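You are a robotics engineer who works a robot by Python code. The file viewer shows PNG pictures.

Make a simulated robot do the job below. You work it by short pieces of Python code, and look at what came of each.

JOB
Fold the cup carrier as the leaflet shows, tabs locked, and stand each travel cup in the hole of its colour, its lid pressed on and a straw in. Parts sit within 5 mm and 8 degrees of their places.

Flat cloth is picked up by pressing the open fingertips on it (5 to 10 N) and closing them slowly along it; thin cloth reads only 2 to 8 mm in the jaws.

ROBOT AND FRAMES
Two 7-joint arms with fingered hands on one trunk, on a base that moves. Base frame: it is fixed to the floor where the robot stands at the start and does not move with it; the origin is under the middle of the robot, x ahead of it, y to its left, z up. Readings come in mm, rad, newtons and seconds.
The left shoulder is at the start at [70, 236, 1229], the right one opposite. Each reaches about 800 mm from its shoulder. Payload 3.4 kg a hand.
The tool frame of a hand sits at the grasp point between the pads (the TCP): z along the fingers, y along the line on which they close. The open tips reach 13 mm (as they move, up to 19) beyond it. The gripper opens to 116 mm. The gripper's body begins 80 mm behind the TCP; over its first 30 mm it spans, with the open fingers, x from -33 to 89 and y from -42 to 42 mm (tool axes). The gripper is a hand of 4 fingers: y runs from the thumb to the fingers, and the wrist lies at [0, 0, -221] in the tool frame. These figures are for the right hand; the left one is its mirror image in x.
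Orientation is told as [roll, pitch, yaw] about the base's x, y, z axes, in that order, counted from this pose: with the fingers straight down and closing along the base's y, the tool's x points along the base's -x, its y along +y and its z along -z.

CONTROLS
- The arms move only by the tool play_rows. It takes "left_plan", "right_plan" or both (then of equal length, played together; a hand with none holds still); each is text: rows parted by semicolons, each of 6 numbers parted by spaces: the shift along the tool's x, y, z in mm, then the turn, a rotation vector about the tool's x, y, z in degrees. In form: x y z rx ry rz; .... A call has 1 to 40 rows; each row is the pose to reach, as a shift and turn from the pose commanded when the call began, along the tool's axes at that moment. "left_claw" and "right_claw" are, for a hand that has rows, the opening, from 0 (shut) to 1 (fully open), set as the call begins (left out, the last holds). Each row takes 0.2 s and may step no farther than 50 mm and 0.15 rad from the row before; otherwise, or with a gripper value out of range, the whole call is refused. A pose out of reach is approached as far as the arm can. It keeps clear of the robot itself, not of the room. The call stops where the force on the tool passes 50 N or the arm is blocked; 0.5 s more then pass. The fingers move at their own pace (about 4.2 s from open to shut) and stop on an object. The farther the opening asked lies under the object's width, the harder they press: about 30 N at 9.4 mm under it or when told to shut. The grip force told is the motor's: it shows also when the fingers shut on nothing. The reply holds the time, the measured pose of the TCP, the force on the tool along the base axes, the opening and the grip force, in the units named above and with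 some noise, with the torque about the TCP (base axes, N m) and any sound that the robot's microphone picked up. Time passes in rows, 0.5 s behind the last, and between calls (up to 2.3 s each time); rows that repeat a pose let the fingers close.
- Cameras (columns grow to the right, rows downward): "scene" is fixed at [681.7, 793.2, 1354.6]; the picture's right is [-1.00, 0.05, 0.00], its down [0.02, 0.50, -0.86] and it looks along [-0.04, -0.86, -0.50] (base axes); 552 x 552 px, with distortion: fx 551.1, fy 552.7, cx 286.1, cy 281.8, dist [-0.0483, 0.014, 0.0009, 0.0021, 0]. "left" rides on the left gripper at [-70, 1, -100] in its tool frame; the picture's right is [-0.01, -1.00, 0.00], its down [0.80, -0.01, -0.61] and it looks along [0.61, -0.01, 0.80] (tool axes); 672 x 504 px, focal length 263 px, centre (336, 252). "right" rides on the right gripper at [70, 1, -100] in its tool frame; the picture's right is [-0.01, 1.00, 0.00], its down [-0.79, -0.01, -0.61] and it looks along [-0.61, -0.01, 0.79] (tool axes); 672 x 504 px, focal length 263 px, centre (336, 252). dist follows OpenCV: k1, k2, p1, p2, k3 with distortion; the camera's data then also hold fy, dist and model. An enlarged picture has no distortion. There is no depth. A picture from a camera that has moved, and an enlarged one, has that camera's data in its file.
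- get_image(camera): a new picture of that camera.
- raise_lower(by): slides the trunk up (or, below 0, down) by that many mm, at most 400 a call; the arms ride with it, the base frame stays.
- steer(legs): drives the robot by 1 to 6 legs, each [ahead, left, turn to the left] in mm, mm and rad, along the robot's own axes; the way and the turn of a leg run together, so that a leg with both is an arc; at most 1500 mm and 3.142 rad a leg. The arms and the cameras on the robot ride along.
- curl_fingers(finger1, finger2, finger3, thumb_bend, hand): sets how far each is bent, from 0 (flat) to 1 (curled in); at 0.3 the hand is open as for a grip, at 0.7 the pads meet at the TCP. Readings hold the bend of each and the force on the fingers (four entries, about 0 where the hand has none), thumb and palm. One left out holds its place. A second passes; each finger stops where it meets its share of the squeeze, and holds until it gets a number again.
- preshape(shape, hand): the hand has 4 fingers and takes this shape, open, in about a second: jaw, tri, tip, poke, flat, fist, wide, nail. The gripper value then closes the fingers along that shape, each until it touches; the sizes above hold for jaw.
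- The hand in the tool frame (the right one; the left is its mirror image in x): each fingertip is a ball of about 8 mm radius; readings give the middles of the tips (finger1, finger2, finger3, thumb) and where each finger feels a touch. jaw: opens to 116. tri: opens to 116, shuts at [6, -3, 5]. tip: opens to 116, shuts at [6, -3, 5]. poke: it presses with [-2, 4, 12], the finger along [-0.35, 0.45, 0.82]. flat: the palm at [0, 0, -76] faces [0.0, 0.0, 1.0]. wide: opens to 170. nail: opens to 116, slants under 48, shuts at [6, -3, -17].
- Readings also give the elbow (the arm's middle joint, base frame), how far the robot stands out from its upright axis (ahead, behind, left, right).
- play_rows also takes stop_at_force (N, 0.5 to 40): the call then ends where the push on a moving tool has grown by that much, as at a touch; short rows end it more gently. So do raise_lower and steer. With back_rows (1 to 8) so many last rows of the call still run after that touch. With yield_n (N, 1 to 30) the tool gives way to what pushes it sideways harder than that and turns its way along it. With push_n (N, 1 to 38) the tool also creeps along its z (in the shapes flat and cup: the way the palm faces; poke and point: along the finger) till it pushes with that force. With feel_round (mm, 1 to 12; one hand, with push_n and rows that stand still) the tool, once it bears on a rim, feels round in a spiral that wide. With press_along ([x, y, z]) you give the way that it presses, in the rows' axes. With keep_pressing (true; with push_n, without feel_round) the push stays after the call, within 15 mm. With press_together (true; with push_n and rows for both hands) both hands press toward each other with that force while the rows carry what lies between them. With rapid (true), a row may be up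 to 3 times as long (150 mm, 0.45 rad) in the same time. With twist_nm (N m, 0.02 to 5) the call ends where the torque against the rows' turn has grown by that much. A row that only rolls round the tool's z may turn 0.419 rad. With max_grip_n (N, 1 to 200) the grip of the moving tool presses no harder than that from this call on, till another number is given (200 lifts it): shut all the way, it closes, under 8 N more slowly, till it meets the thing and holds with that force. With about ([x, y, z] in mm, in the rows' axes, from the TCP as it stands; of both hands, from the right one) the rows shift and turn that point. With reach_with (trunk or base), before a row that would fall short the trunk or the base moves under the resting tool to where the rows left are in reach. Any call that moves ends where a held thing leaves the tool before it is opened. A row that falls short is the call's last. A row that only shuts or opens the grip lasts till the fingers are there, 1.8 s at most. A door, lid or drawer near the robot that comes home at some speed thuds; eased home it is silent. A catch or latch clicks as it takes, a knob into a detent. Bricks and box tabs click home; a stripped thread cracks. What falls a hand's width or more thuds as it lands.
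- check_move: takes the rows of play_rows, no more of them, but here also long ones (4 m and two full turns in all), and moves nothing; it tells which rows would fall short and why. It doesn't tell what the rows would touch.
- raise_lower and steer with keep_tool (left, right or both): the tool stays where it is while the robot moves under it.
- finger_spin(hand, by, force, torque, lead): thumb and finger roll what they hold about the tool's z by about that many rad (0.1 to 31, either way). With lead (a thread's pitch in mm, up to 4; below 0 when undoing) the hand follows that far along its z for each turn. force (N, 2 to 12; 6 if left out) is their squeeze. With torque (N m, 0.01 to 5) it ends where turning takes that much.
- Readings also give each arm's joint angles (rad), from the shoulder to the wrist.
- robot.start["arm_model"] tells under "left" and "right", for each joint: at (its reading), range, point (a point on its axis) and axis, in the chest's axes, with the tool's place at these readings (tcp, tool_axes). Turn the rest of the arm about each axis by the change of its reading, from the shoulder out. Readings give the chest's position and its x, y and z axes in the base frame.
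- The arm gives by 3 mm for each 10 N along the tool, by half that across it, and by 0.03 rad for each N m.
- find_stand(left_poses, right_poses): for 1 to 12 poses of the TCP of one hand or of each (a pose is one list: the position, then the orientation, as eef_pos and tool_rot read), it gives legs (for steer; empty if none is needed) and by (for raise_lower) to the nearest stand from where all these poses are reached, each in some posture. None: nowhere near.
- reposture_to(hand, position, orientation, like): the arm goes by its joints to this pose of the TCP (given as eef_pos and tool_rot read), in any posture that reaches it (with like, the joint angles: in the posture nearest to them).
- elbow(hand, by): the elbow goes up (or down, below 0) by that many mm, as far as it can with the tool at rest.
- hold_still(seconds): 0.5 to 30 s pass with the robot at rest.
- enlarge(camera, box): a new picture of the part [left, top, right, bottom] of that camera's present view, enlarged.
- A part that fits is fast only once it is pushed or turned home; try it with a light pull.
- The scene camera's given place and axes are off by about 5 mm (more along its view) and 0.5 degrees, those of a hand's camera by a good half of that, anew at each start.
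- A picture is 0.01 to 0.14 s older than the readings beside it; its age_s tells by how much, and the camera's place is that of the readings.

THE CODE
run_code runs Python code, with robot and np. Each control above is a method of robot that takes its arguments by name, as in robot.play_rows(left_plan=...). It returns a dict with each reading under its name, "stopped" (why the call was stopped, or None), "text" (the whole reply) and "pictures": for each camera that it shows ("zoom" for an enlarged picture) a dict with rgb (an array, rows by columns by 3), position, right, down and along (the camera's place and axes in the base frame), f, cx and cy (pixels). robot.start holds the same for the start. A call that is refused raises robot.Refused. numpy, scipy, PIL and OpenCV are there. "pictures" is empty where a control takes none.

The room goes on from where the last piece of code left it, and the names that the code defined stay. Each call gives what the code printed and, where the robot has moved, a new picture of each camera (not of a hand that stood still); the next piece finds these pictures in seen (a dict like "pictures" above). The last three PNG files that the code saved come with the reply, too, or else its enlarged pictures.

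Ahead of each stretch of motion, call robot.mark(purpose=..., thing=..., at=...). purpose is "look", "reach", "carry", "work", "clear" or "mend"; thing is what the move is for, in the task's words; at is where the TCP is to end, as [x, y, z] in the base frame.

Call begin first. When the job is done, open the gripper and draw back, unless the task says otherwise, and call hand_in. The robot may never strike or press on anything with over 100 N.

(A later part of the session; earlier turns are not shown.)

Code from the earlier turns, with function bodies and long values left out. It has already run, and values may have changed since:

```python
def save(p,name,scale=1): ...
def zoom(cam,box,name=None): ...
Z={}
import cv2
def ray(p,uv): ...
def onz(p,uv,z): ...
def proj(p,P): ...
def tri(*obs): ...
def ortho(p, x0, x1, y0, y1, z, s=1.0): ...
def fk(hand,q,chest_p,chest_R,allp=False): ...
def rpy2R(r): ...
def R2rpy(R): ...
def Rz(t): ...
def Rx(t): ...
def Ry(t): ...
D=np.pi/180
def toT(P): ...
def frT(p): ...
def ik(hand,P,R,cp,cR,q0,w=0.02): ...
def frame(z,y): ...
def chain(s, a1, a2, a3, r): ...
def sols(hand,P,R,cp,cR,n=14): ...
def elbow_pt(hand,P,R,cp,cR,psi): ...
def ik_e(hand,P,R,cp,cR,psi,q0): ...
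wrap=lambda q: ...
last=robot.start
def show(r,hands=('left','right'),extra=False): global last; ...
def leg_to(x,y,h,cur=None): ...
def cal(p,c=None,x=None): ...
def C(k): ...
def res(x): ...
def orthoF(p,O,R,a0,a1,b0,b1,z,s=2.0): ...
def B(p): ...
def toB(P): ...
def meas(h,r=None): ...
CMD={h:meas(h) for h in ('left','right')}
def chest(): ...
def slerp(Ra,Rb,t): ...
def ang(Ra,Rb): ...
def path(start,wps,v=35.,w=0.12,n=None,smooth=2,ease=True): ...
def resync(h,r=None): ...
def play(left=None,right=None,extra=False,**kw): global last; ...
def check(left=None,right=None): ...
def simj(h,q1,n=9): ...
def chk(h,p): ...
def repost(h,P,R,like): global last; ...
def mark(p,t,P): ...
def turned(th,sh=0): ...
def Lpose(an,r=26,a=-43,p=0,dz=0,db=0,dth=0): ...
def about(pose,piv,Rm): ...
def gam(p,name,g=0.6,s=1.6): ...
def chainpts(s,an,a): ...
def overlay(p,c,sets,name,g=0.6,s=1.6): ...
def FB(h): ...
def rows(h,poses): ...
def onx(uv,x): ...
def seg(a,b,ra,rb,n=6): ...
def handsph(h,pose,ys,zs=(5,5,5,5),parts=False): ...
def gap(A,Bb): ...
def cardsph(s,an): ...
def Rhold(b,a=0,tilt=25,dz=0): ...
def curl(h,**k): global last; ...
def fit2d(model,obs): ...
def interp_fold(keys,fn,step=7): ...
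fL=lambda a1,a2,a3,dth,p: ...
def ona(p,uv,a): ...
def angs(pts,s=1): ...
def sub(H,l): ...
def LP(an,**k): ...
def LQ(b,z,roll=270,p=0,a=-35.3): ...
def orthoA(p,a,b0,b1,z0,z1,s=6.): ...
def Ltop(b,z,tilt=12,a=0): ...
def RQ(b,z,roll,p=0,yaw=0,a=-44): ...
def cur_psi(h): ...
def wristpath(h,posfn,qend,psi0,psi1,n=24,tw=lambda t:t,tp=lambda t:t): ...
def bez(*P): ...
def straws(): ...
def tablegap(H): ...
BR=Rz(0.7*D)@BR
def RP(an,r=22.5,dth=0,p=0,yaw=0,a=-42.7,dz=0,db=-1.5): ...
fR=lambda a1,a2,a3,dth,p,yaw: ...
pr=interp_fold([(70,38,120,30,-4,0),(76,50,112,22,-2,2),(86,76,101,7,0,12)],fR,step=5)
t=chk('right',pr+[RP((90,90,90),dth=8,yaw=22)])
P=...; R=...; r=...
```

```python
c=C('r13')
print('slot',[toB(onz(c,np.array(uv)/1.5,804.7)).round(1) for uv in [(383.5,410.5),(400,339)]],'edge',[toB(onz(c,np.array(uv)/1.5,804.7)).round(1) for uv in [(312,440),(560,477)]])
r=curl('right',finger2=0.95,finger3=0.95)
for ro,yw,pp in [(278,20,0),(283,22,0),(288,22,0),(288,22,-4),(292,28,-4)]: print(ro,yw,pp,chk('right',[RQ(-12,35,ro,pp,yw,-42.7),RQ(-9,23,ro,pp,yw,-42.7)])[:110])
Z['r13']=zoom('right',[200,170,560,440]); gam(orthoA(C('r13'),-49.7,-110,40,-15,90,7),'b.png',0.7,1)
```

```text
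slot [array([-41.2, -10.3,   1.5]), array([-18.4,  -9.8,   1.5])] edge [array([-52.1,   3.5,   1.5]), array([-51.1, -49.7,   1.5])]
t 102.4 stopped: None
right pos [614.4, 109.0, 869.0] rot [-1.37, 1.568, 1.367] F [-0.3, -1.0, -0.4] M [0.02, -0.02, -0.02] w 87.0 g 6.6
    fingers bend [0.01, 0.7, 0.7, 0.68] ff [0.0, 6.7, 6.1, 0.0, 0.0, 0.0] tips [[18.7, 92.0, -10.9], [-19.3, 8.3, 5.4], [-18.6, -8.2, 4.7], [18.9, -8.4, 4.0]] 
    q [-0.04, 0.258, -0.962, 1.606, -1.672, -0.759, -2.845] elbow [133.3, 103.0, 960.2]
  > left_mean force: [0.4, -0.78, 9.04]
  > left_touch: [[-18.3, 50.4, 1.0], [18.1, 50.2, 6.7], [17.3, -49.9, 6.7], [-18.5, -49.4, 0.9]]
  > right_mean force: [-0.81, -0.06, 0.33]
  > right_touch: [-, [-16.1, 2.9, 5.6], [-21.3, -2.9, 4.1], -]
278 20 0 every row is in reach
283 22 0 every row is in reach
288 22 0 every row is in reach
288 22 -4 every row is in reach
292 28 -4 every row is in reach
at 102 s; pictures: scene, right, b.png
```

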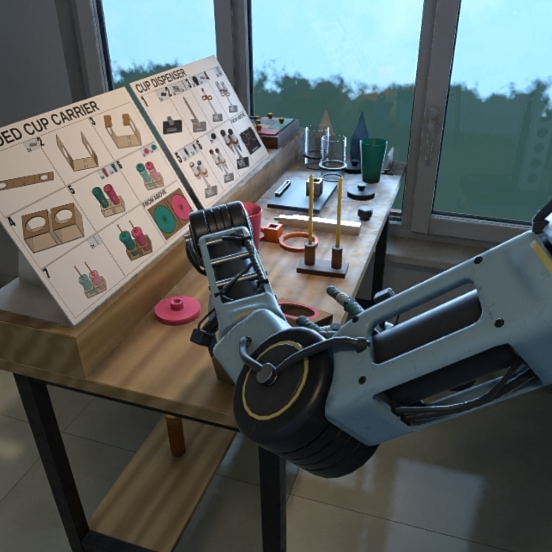

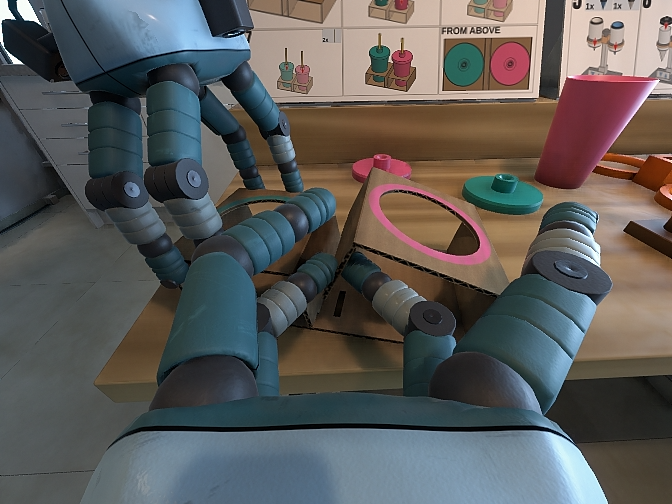

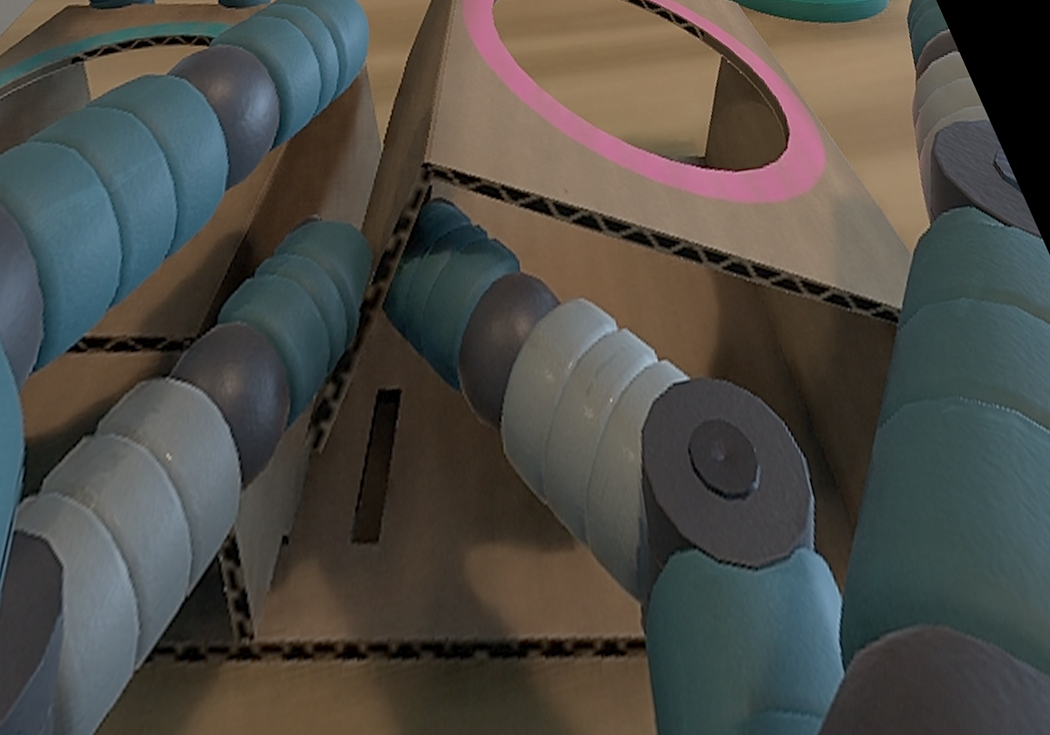

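```python
BO=B([-2.5,-2.4,0]); BR=Rz(1.1*D)@BR
TB=cardsph(1,(80,100,80)); HL=handsph('left',meas('left'),[55]*4)
P,R=CMD['right']; print(toB(P+R@[-19,0,4]))
AP=toB(P+R@[-19,0,4])[0]
for b,z,ro,yw,pp in [(-10,33,284,22,0),(-8.5,24,284,22,0),(-8.5,24,290,22,0),(-8.5,24,290,28,0),(-8.5,24,284,28,0)]:
    H=handsph('right',RQ(b,z,ro,pp,yw,AP),[92,8,8,8.4],[-11.4,5,5,5])
    print(b,z,ro,yw,gap(H,HL),gap(sub(H,'f3'),TB),gap(sub(H,'f4'),TB),tablegap(H))
pr=path(CMD['right'],[RQ(-10,33,284,0,24,AP)],v=6,w=0.07)
t=chk('right',pr); print(t)
mark('work','pink tabs of the cup carrier: into their slots',RQ(-8.5,24,284,0,24,AP)[0])
def lookR():
    Z['r13']=zoom('right',[270,200,430,320]); gam(Z['r13'],'a.png',0.6,1.5)
    a=np.clip(255*(orthoA(C('r13'),-49.7,-40,30,-10,65,12)/255.)**0.6,0,255).astype(np.uint8)
    for b in (-7.3,7.3):
        for z in (1.5,23,45.5): cv2.circle(a,(int((30-b)*12),int((65-z)*12)),3,(255,0,0),-1)
    save(a,'b.png')
    P,R=meas('right'); print([toB(P+R@t).round(1) for t in last['right_fingertips']]); print(FB('left'),FB('right'))
if t.startswith('every'):
    r=play(right=pr+[pr[-1]]*2,extra=True); lookR()
```

```text
[-40.401 -10.077  47.21 ]
-10 33 284 22 (23.5, 'f4', 'f2') (2.5, 'f3', 'flap') (12.9, 'f4', 'deck') 19.5
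-8.5 24 284 22 (20.8, 'f4', 'f2') (-0.1, 'f3', 'flap') (4.0, 'f4', 'deck') 10.6
-8.5 24 290 22 (17.3, 'f4', 'f2') (0.0, 'f3', 'flap') (1.1, 'f4', 'deck') 8.5
-8.5 24 290 28 (19.9, 'f4', 'f2') (1.1, 'f3', 'flap') (1.7, 'f4', 'deck') 10.4
-8.5 24 284 28 (23.4, 'f4', 'f2') (1.0, 'f3', 'flap') (4.6, 'f4', 'deck') 11.9
every row is in reach
t 104.3 stopped: None
left pos [699.4, 146.8, 850.2] rot [0.002, 0.217, 0.953] F [0.2, -1.1, 8.3] M [-0.06, 0.23, 0.15] w 96.9 g 22.5
    tip bend [0.37, 0.38, 0.38, 0.38] ff [21.8, 18.0, 16.5, 0.1, 23.8, 0.0] tips [[-19.4, 56.5, 6.1], [18.7, 54.9, 5.8], [19.0, -53.3, 6.3], [-18.4, -54.2, 5.6]] 
    q [0.808, 0.393, -0.951, 1.395, 1.0, -1.513, -2.391] elbow [644.4, 478.8, 1057.8]
right pos [617.2, 110.6, 855.0] rot [1.142, 1.33, -2.18] F [0.5, 0.5, 0.6] M [0.01, -0.05, -0.04] w 86.9 g 6.9
    fingers bend [0.01, 0.7, 0.69, 0.68] ff [0.1, 6.7, 7.2, 0.1, 0.1, 0.0] tips [[18.7, 92.0, -10.9], [-19.3, 7.2, 3.8], [-18.4, -8.3, 5.0], [18.9, -8.4, 4.0]] 
    q [-0.225, 0.185, -0.644, 1.688, -1.866, -0.239, -3.028] elbow [105.0, 143.1, 957.9]
  > left_mean force: [-0.22, -1.16, 8.37]
  > left_touch: [[-18.7, 51.0, 0.7], [17.3, 50.2, 6.8], [18.1, -49.7, 6.9], [-18.3, -48.5, 1.0]]
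  > right_mean force: [-0.38, 0.37, 0.56]
  > right_touch: [-, [-16.7, 1.5, 5.2], [-19.5, -4.4, 3.3], -]
  > right joints allow a turn about the tool's z of: [6.109, -0.698]
[array([-16. , -89.5,  91. ]), array([-36.7, -17.4,  34.2]), array([-41.9,  -2.9,  31.6]), array([-42.7,   5.7,  67.9])]
(array([ 0.466, -1.085,  8.37 ]), array([-0.178,  0.157,  0.15 ])) (array([-0.522,  0.095,  0.56 ]), array([ 0.036, -0.036, -0.04 ]))
at 104 s; pictures: scene, right, a.png, b.png
```

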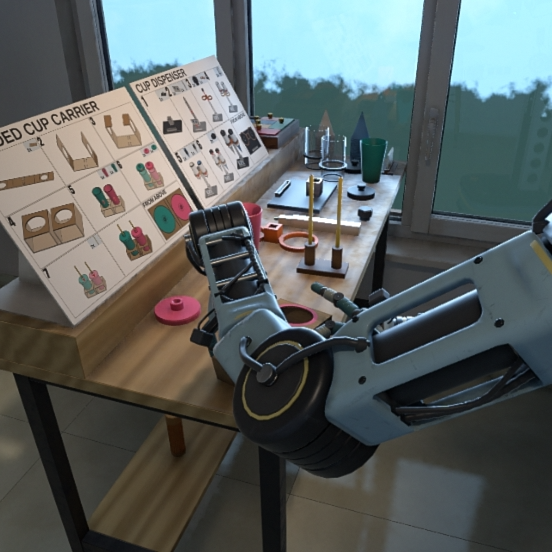

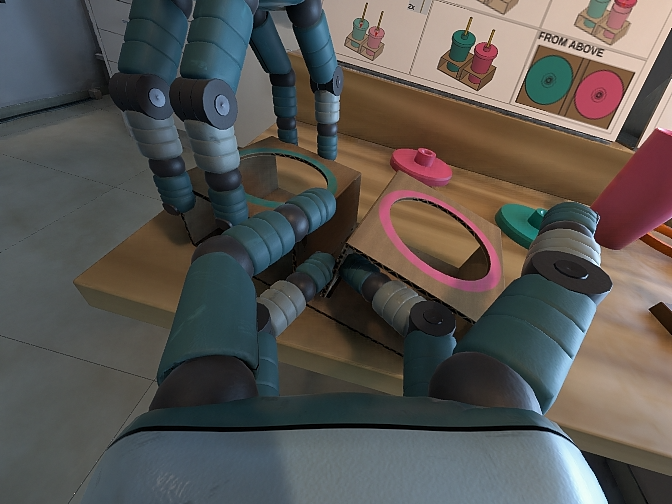

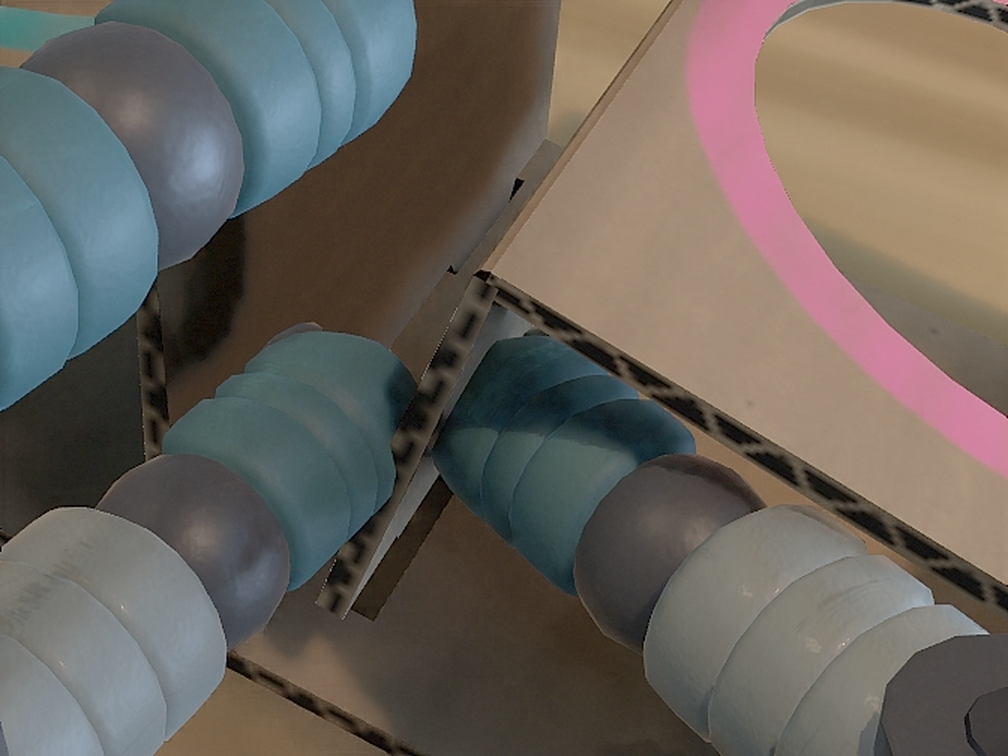

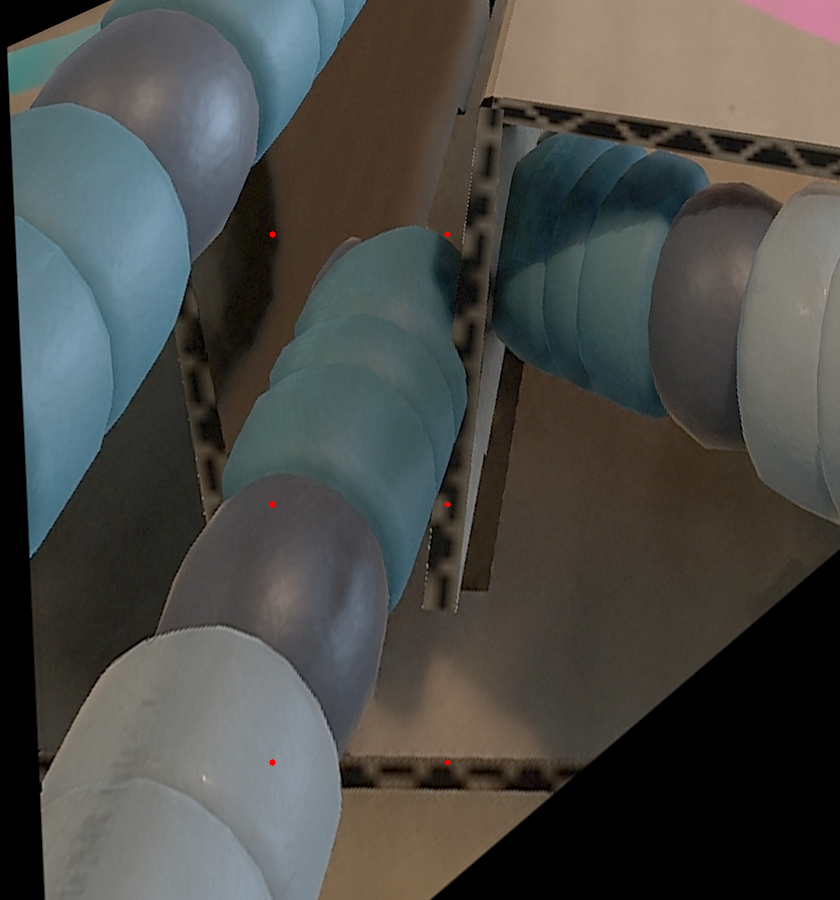

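```python
c=C('r13')
print('slot',toB(onz(c,np.array((364,614))/1.5,804.7)),'edge',toB(onz(c,np.array((300,688))/1.5,804.7)))
for b,z,ro,yw,pp,ty in [(-9,20.4,286,26,0,8.4),(-9,20.4,286,26,0,2),(-9,20.4,284,26,0,8.4)]:
    H=handsph('right',RQ(b,z,ro,pp,yw,AP),[92,8,8,ty],[-11.4,5,5,4])
    print(b,z,ro,yw,gap(H,HL),gap(sub(H,'f3'),TB),gap(sub(H,'f4'),TB),tablegap(H))
pr=[RQ(-9.7,29,285,0,25,AP),RQ(-9.4,25,285.5,0,26,AP)]
t=chk('right',pr+[RQ(-9,18,286,0,26,AP)]); print(t)
if t.startswith('every'):
    r=play(right=pr+[pr[-1]],extra=True); lookR()
```

```text
slot [-38.575  -7.408   1.5  ] edge [-49.515  -5.948   1.5  ]
-9 20.4 286 26 (21.7, 'f4', 'f2') (0.5, 'f3', 'flap') (0.7, 'f4', 'deck') 7.4
-9 20.4 286 26 (24.7, 'f4', 'f2') (0.5, 'f3', 'flap') (3.7, 'f4', 'deck') 7.4
-9 20.4 284 26 (22.9, 'f4', 'f2') (0.4, 'f3', 'flap') (1.8, 'f4', 'deck') 8.0
every row is in reach
t 105.5 stopped: None
left pos [699.4, 146.8, 850.2] rot [0.003, 0.214, 0.952] F [0.2, 0.0, 9.1] M [-0.08, 0.28, 0.12] w 96.9 g 22.0
    tip bend [0.37, 0.38, 0.38, 0.38] ff [21.7, 18.2, 16.4, 0.0, 23.7, 0.0] tips [[-19.4, 56.5, 6.1], [18.7, 54.9, 5.8], [19.0, -53.3, 6.3], [-18.4, -54.2, 5.6]] 
    q [0.808, 0.393, -0.951, 1.395, 1.0, -1.513, -2.391] elbow [644.4, 478.8, 1057.8]
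right pos [617.0, 112.5, 847.1] rot [1.117, 1.304, -2.166] F [0.9, -1.1, 0.8] M [-0.02, -0.05, -0.06] w 86.9 g 7.4
    fingers bend [0.01, 0.7, 0.69, 0.68] ff [0.0, 7.8, 7.2, 0.1, 0.1, 0.0] tips [[18.7, 92.0, -10.9], [-19.3, 7.2, 3.8], [-18.4, -8.3, 5.0], [18.9, -8.4, 4.0]] 
    q [-0.223, 0.185, -0.627, 1.67, -1.943, -0.19, -2.969] elbow [105.1, 141.3, 958.6]
  > left_touch: [[-18.9, 50.3, 0.5], [17.9, 49.7, 7.5], [17.4, -50.5, 7.7], [-18.6, -47.7, 1.5]]
  > right_touch: [-, [-16.9, 2.3, 6.1], [-19.8, -4.6, 2.7], -]
  > right joints allow a turn about the tool's z of: [6.109, -0.698]
[array([-13.9, -85.9,  85. ]), array([-37.7, -16.1,  26.5]), array([-43.4,  -1.9,  23.6]), array([-44.3,   7.6,  59.7])]
(array([0.166, 0.112, 9.1  ]), array([-0.223,  0.188,  0.12 ])) (array([ 1.361, -0.409,  0.8  ]), array([ 0.011, -0.053, -0.06 ]))
at 105 s; pictures: scene, right, a.png, b.png
```

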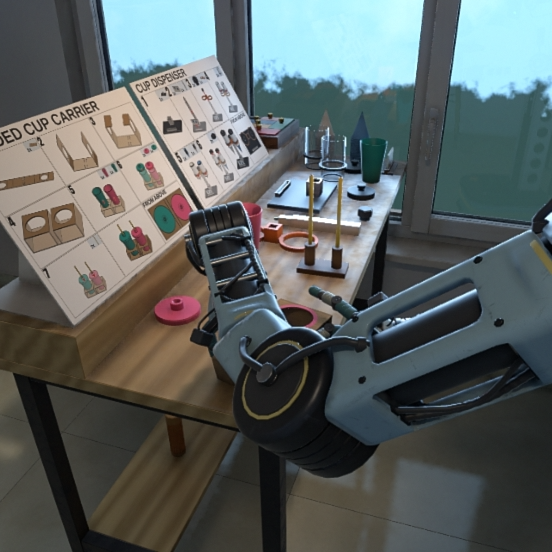

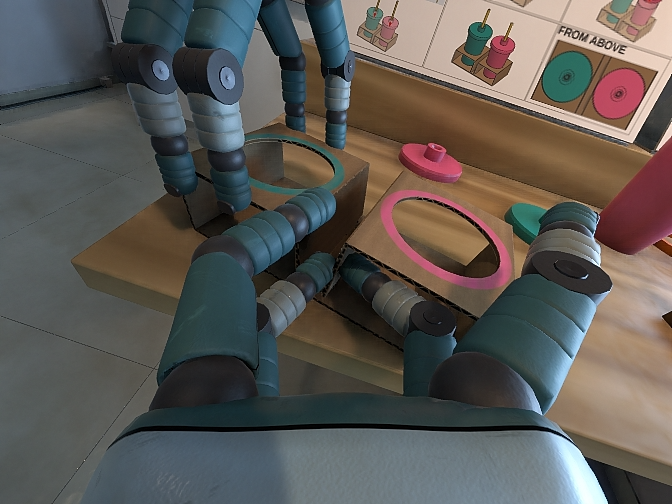

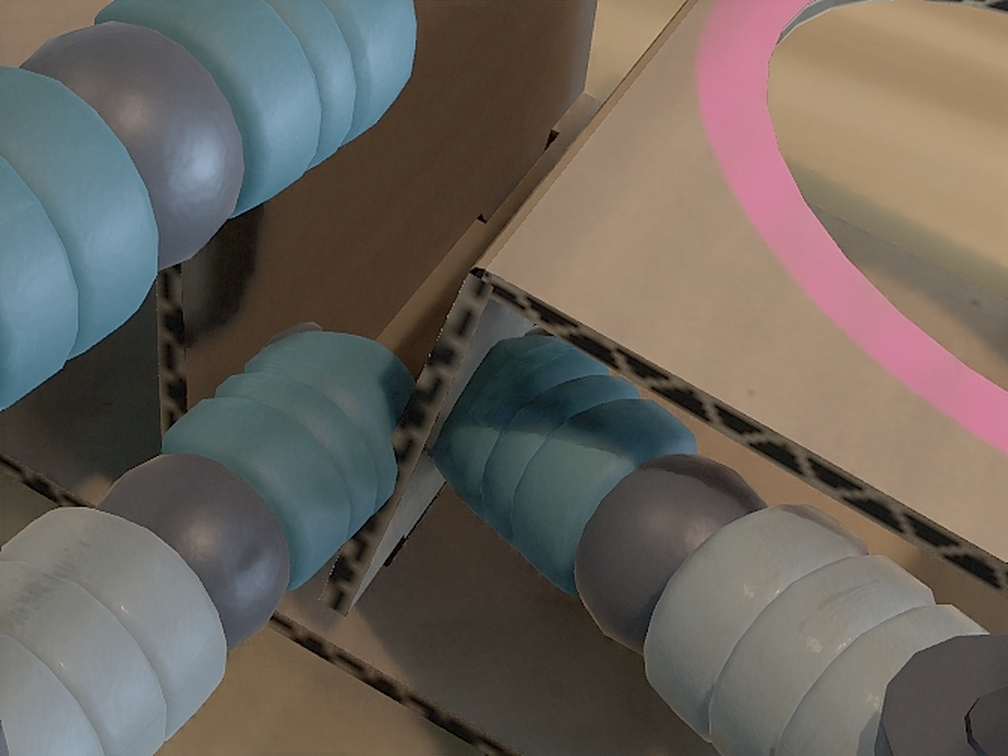

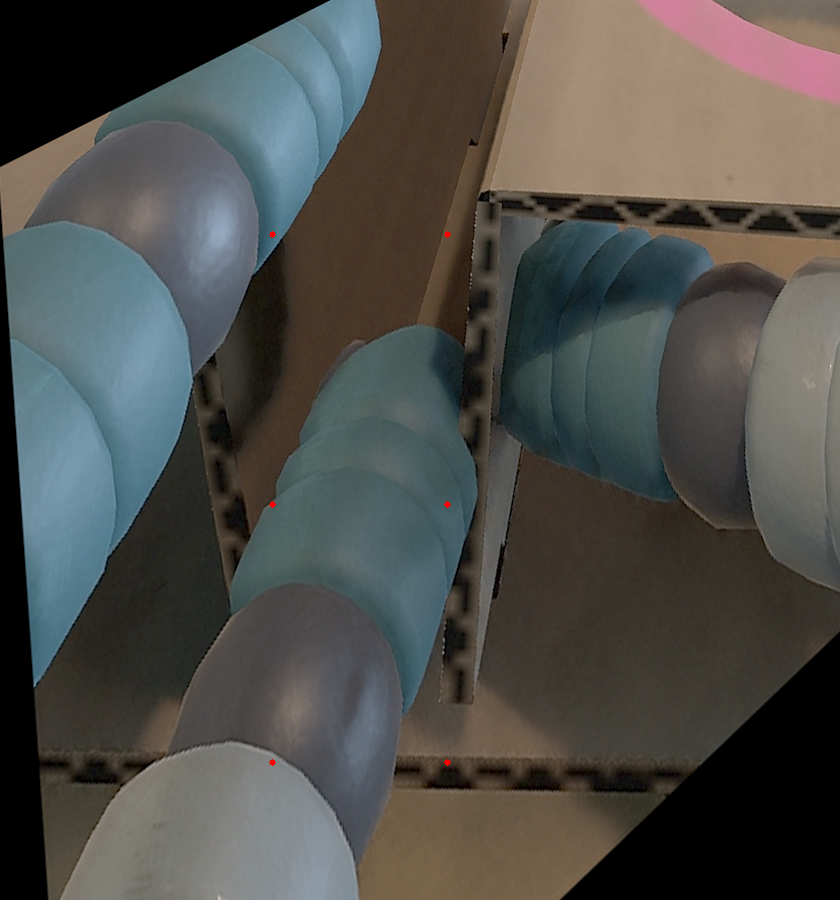

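```python
c=C('r13')
print('slot pink-side edge',toB(onz(c,np.array((388,567))/1.5,804.7)),'edge',toB(onz(c,np.array((330,643))/1.5,804.7)))
a0=toB(onz(c,np.array((330,643))/1.5,804.7))[0]
print('end',ona(c,np.array((332,608))/1.5,a0),'h3',ona(c,np.array((479,279))/1.5,a0),'teal slot edge',toB(onz(c,np.array((484,223))/1.5,804.7)))
p=zoom('right',[310,255,360,305]); gam(p,'a.png',0.5,1.5)
```

```text
slot pink-side edge [-38.764  -9.285   1.5  ] edge [-49.496  -8.814   1.5  ]
end [-49.496  -7.978   6.167] h3 [-49.496 -10.603  47.947] teal slot edge [13.133  4.293  1.5  ]
at 105 s; pictures: a.png
```

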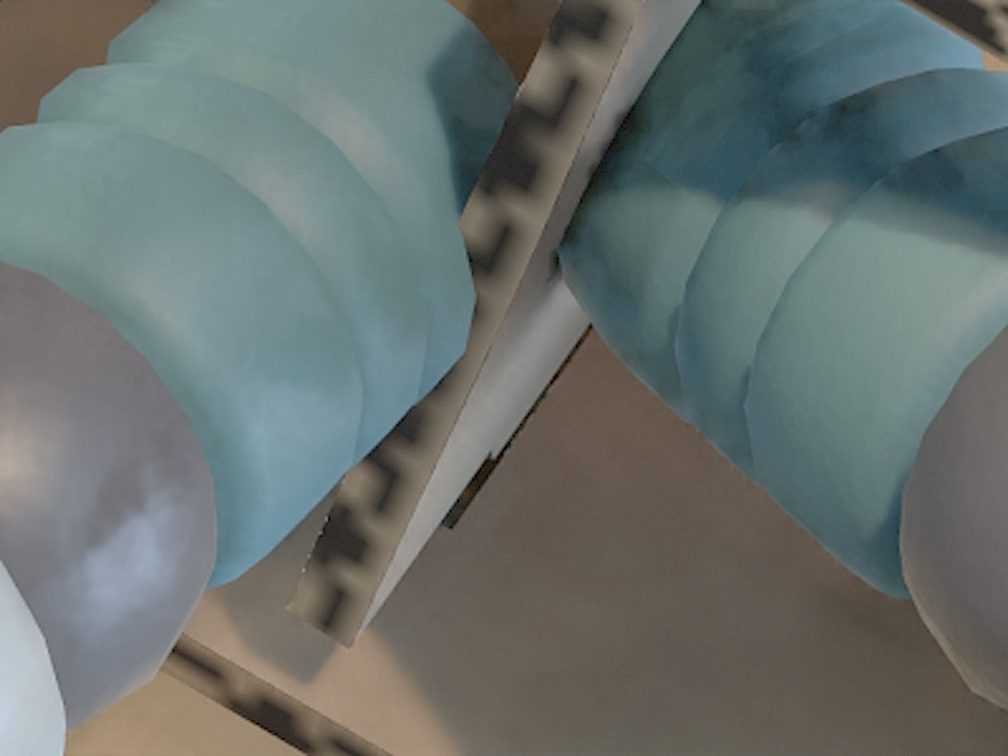

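```python
pr=[RQ(-8.4,24.5,287,0,27,AP),RQ(-8.3,22.9,287,0,27,AP)]
t=chk('right',pr+[RQ(-8.3,18,287,0,27,AP)]); print(t)
if t.startswith('every'):
    r=play(right=pr+[pr[-1]],extra=True); lookR()
```

```text
every row is in reach
t 106.5 stopped: None
left pos [699.4, 146.9, 850.2] rot [0.001, 0.214, 0.952] F [0.8, -0.4, 8.8] M [-0.1, 0.22, 0.11] w 96.9 g 21.4
    tip bend [0.37, 0.38, 0.38, 0.37] ff [21.6, 18.2, 16.5, 0.0, 23.8, 0.0] tips [[-19.4, 56.5, 6.1], [18.7, 54.9, 5.8], [19.0, -53.3, 6.3], [-18.4, -54.2, 5.6]] 
    q [0.808, 0.393, -0.951, 1.393, 1.0, -1.513, -2.393] elbow [644.4, 478.8, 1057.8]
right pos [616.5, 114.1, 845.8] rot [1.097, 1.281, -2.17] F [-0.9, -1.1, 0.1] M [0.0, -0.06, -0.04] w 86.9 g 8.0
    fingers bend [0.01, 0.7, 0.69, 0.68] ff [0.0, 8.4, 7.6, 0.0, 0.1, 0.0] tips [[18.7, 92.0, -10.9], [-19.3, 7.2, 3.8], [-18.4, -8.3, 5.0], [18.9, -8.4, 4.0]] 
    q [-0.246, 0.152, -0.585, 1.676, -1.995, -0.133, -2.971] elbow [109.1, 149.4, 959.7]
  > left_touch: [[-19.4, 50.5, 1.0], [17.9, 50.3, 7.1], [18.1, -50.3, 6.9], [-18.1, -49.2, 0.8]]
  > right_touch: [-, [-16.9, 2.9, 6.6], [-21.0, -5.2, 2.0], -]
  > right joints allow a turn about the tool's z of: [6.109, -0.698]
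[array([-13.8, -83.4,  85.3]), array([-39. , -15.4,  25.4]), array([-44.9,  -1.3,  22.2]), array([-45.7,   9. ,  58.1])]
(array([0.887, 0.115, 8.8  ]), array([-0.206,  0.127,  0.11 ])) (array([-0.132, -1.415,  0.1  ]), array([ 0.034, -0.05 , -0.04 ]))
at 107 s; pictures: scene, a.png, b.png
```

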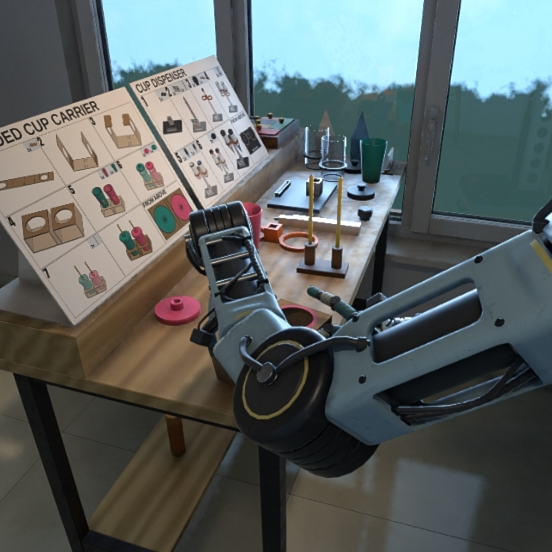

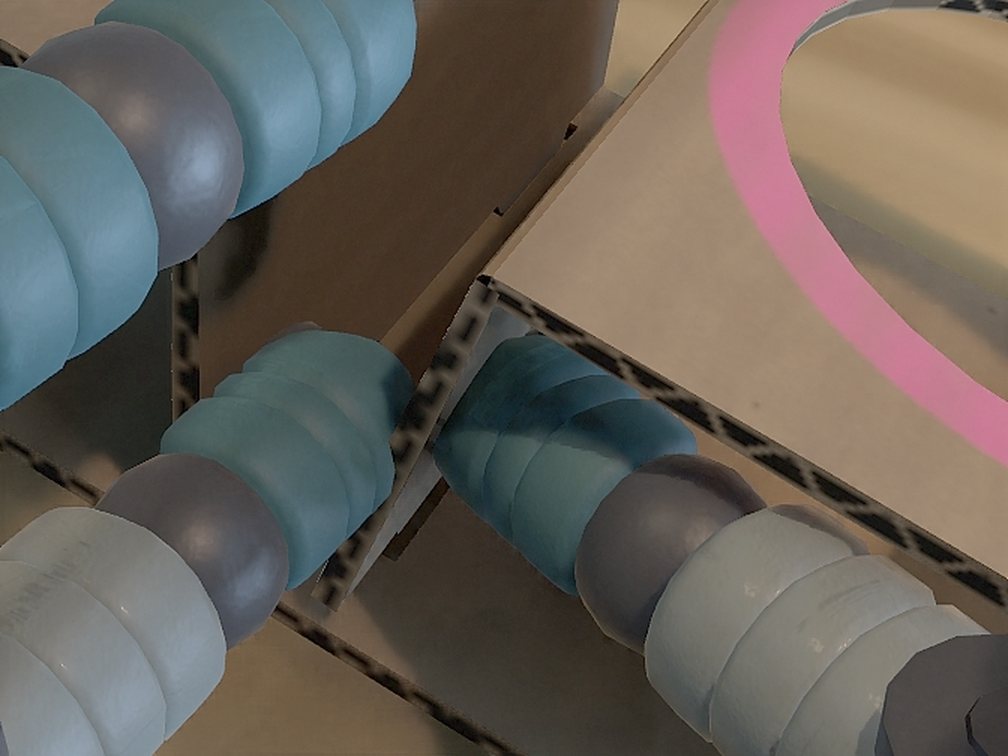

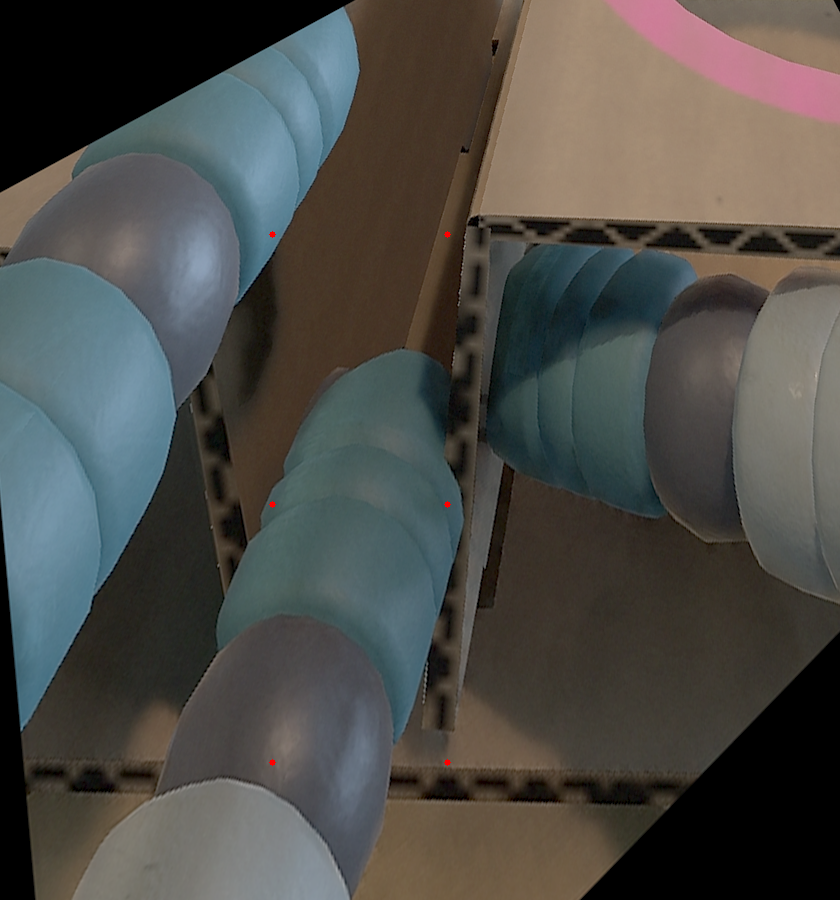

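```python
pr=[RQ(b,z,287,0,27,AP+1) for b,z in [(-8.6,22.2),(-8.6,21.3),(-8.0,20.9),(-7.3,20.6),(-7.1,19.8),(-7.1,18.8),(-7.1,17.8),(-7.1,17.3)]]
r=play(right=pr,stop_at_force=8,extra=True); lookR()
```

```text
t 108.6 stopped: None
left pos [699.2, 146.9, 850.4] rot [0.001, 0.214, 0.95] F [2.2, -1.7, 8.6] M [-0.11, 0.25, 0.05] w 96.5 g 22.2
    tip bend [0.37, 0.38, 0.38, 0.38] ff [21.8, 17.3, 16.8, 0.0, 24.0, 0.0] tips [[-19.4, 56.5, 6.1], [18.7, 54.9, 5.8], [19.0, -53.3, 6.3], [-19.6, -53.9, 4.9]] 
    q [0.81, 0.393, -0.951, 1.389, 1.0, -1.511, -2.396] elbow [644.0, 480.1, 1061.6]
right pos [618.7, 113.9, 840.7] rot [1.104, 1.281, -2.165] F [-5.2, -0.9, 6.4] M [-0.06, 0.02, -0.09] w 86.9 g 8.7
    fingers bend [0.01, 0.7, 0.69, 0.68] ff [0.1, 9.9, 7.0, 0.1, 0.0, 0.1] tips [[18.7, 92.0, -10.9], [-18.9, 8.0, 4.2], [-18.4, -8.3, 5.0], [18.9, -8.4, 4.0]] 
    q [-0.258, 0.112, -0.553, 1.649, -2.274, -0.112, -2.726] elbow [108.7, 162.8, 961.1]
  > left_touch: [[-19.3, 50.7, 1.6], [17.9, 50.8, 7.7], [17.6, -50.2, 6.6], [-19.2, -48.2, 0.9]]
  > right_touch: [-, [-16.8, 2.8, 6.8], [-19.8, -4.1, 3.3], -]
  > right joints allow a turn about the tool's z of: [6.109, -0.698]
  > heard: click, click
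[array([-12.1, -82.4,  80.3]), array([-36.3, -14.7,  20.9]), array([-42.9,  -0.3,  17.1]), array([-43.8,  10. ,  53. ])]
(array([ 2.774, -0.181,  8.6  ]), array([-0.231,  0.146,  0.05 ])) (array([-3.81 , -3.652,  6.4  ]), array([-0.061, -0.017, -0.09 ]))
at 109 s; pictures: scene, right, a.png, b.png
```

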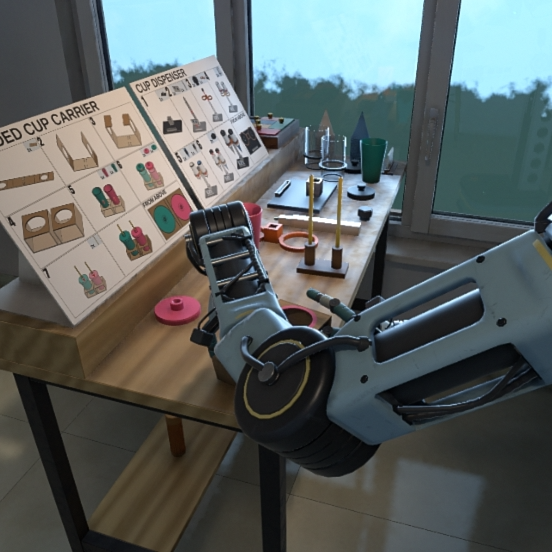

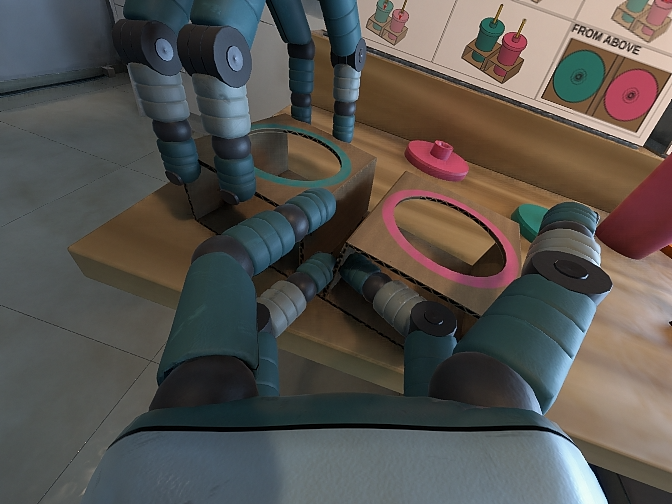

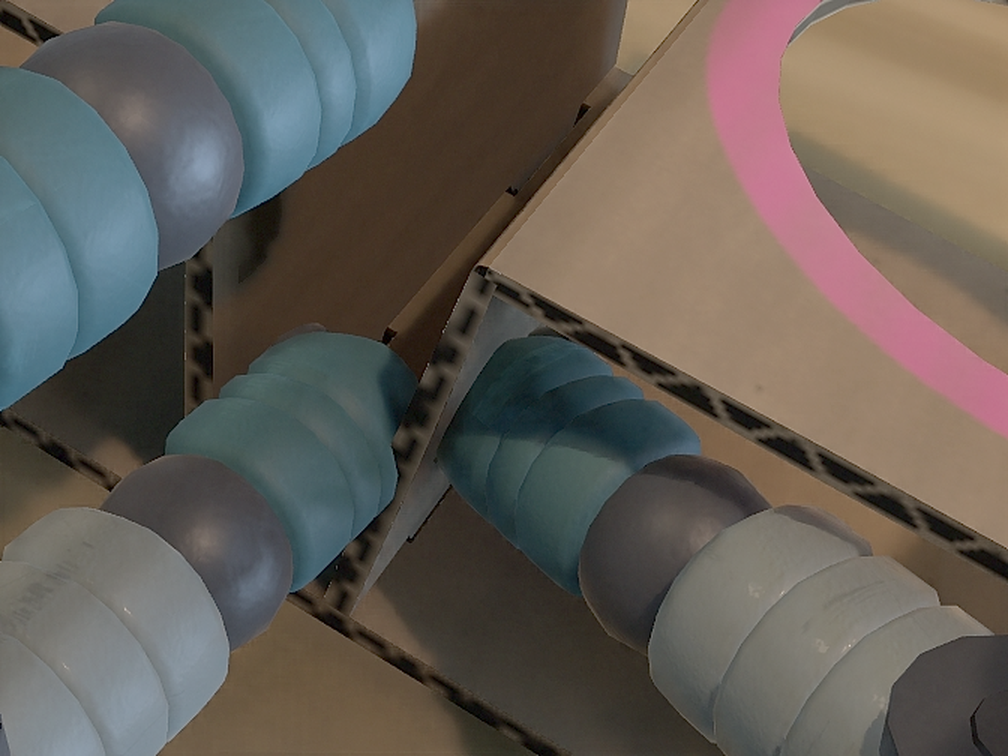

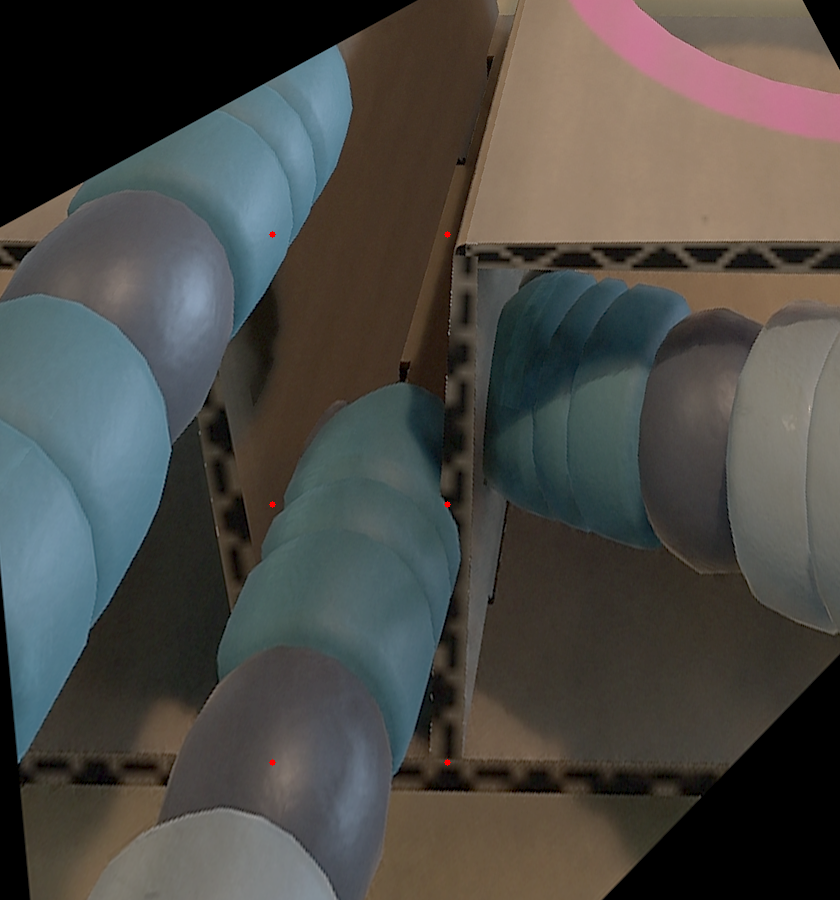

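```python
P,R=meas('left'); print('L tips',[toB(P+R@t).round(1) for t in last['left_fingertips']])
pr=path(CMD['right'],[RQ(-7.8,19,270,0,27,AP)],w=0.06)
PL,RL=CMD['left']
t=chk('right',pr); print(t)
mark('mend','teal tabs of the cup carrier: reseat them square',pr[-1][0])
if t.startswith('every'):
    n=len(pr)
    pl=[(PL+[0,0,2],RL)]*3+[(PL+[0,0,d],RL) for d in np.linspace(0,-4.5,n-3)]
    r=play(left=pl,right=pr,left_claw=0.92,extra=True); print(FB('left'),FB('right'))
    r=play(left=[pl[-1]]*3,left_claw=0.6,max_grip_n=28,extra=True); lookR()
    P,R=meas('left'); print('L tips',[toB(P+R@t).round(1) for t in last['left_fingertips']])
```

```text
L tips [array([-51.3,  87.3,  37.2]), array([-50.7,  50.1,  45.6]), array([57.4, 46.7, 45. ]), array([59.1, 84.6, 38.2])]
every row is in reach
t 110.6 stopped: None
left pos [700.1, 147.7, 842.9] rot [0.0, 0.207, 0.947] F [-0.4, 0.7, 0.6] M [0.06, 0.0, 0.04] w 105.0 g 0.0
    tip bend [0.33, 0.35, 0.35, 0.34] ff [1.0, 0.1, 0.0, 0.1, 0.1, 0.0] tips [[-18.4, 61.5, 5.2], [19.5, 58.6, 5.0], [19.2, -58.3, 4.5], [-19.6, -58.0, 5.3]] 
    q [0.803, 0.389, -0.962, 1.382, 0.988, -1.499, -2.396] elbow [639.3, 477.3, 1057.1]
right pos [614.7, 109.4, 840.9] rot [0.562, 1.568, -2.702] F [0.7, 0.4, 1.5] M [-0.02, -0.06, 0.01] w 86.9 g 6.6
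    fingers bend [0.01, 0.7, 0.7, 0.68] ff [0.0, 6.0, 6.8, 0.1, 0.0, 0.0] tips [[18.7, 92.0, -10.9], [-19.2, 7.1, 4.1], [-18.5, -7.3, 5.4], [18.9, -8.4, 4.0]] 
    q [-0.082, 0.312, -0.805, 1.545, -2.201, -0.415, -2.307] elbow [118.0, 96.2, 963.0]
  > left_touch: [[-19.6, 52.3, -8.9], -, -, -]
  > right_touch: [-, [-17.9, 1.7, 7.5], [-20.0, -3.1, 3.2], -]
  > left joints allow a turn about the tool's z of: [0.698, -4.887]
  > right joints allow a turn about the tool's z of: [5.411, -1.047]
(array([-0.723,  0.357,  0.6  ]), array([0.05 , 0.034, 0.04 ])) (array([0.357, 0.723, 1.5  ]), array([ 0.017, -0.061,  0.01 ]))
t 111.8 stopped: None
left pos [699.2, 147.0, 842.9] rot [0.005, 0.205, 0.949] F [-0.7, 0.3, 1.3] M [0.13, 0.13, 0.02] w 92.0 g 28.2
    tip bend [0.36, 0.37, 0.39, 0.4] ff [32.0, 27.9, 26.5, 0.0, 32.5, 0.0] tips [[-18.8, 58.1, 5.7], [18.9, 55.8, 5.3], [19.0, -54.4, 4.7], [-19.0, -50.8, 4.7]] 
    q [0.805, 0.386, -0.962, 1.377, 0.99, -1.503, -2.396] elbow [644.2, 478.1, 1059.0]
right pos [614.3, 109.2, 840.9] rot [0.549, 1.568, -2.718] F [-0.7, 0.5, 2.1] M [-0.02, -0.02, -0.05] w 86.9 g 6.0
    fingers bend [0.01, 0.7, 0.7, 0.68] ff [0.1, 6.3, 6.4, 0.0, 0.0, 0.1] tips [[18.7, 92.0, -10.9], [-19.2, 7.1, 4.1], [-18.5, -7.3, 5.4], [18.9, -8.4, 4.0]] 
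    q [-0.082, 0.312, -0.803, 1.545, -2.201, -0.415, -2.307] elbow [118.0, 96.2, 963.0]
  > left_mean force: [-0.41, -0.02, 0.99]
  > left_touch: [[-19.2, 51.9, -9.6], [18.4, 51.2, 0.1], [18.9, -49.1, 0.8], [-19.0, -47.2, -6.7]]
  > right_mean force: [-0.03, 0.18, 1.81]
  > right_touch: [-, [-17.4, 2.8, 7.1], [-19.4, -2.5, 3.4], -]
  > left joints allow a turn about the tool's z of: [0.698, -4.887]
[array([-12.9, -97.6,  56.6]), array([-37.8, -15.2,  18.5]), array([-43.1,  -1.7,  19.2]), array([-44.8,  -1.3,  56.6])]
(array([-0.329, -0.246,  0.99 ]), array([0.035, 0.18 , 0.02 ])) (array([-0.125,  0.133,  1.81 ]), array([-0.005, -0.028, -0.05 ]))
L tips [array([-53. ,  87.1,  30.6]), array([-51.7,  50.2,  38.6]), array([58.4, 47. , 38.7]), array([55.9, 84.3, 31. ])]
at 112 s; pictures: scene, right, left, a.png, b.png
```

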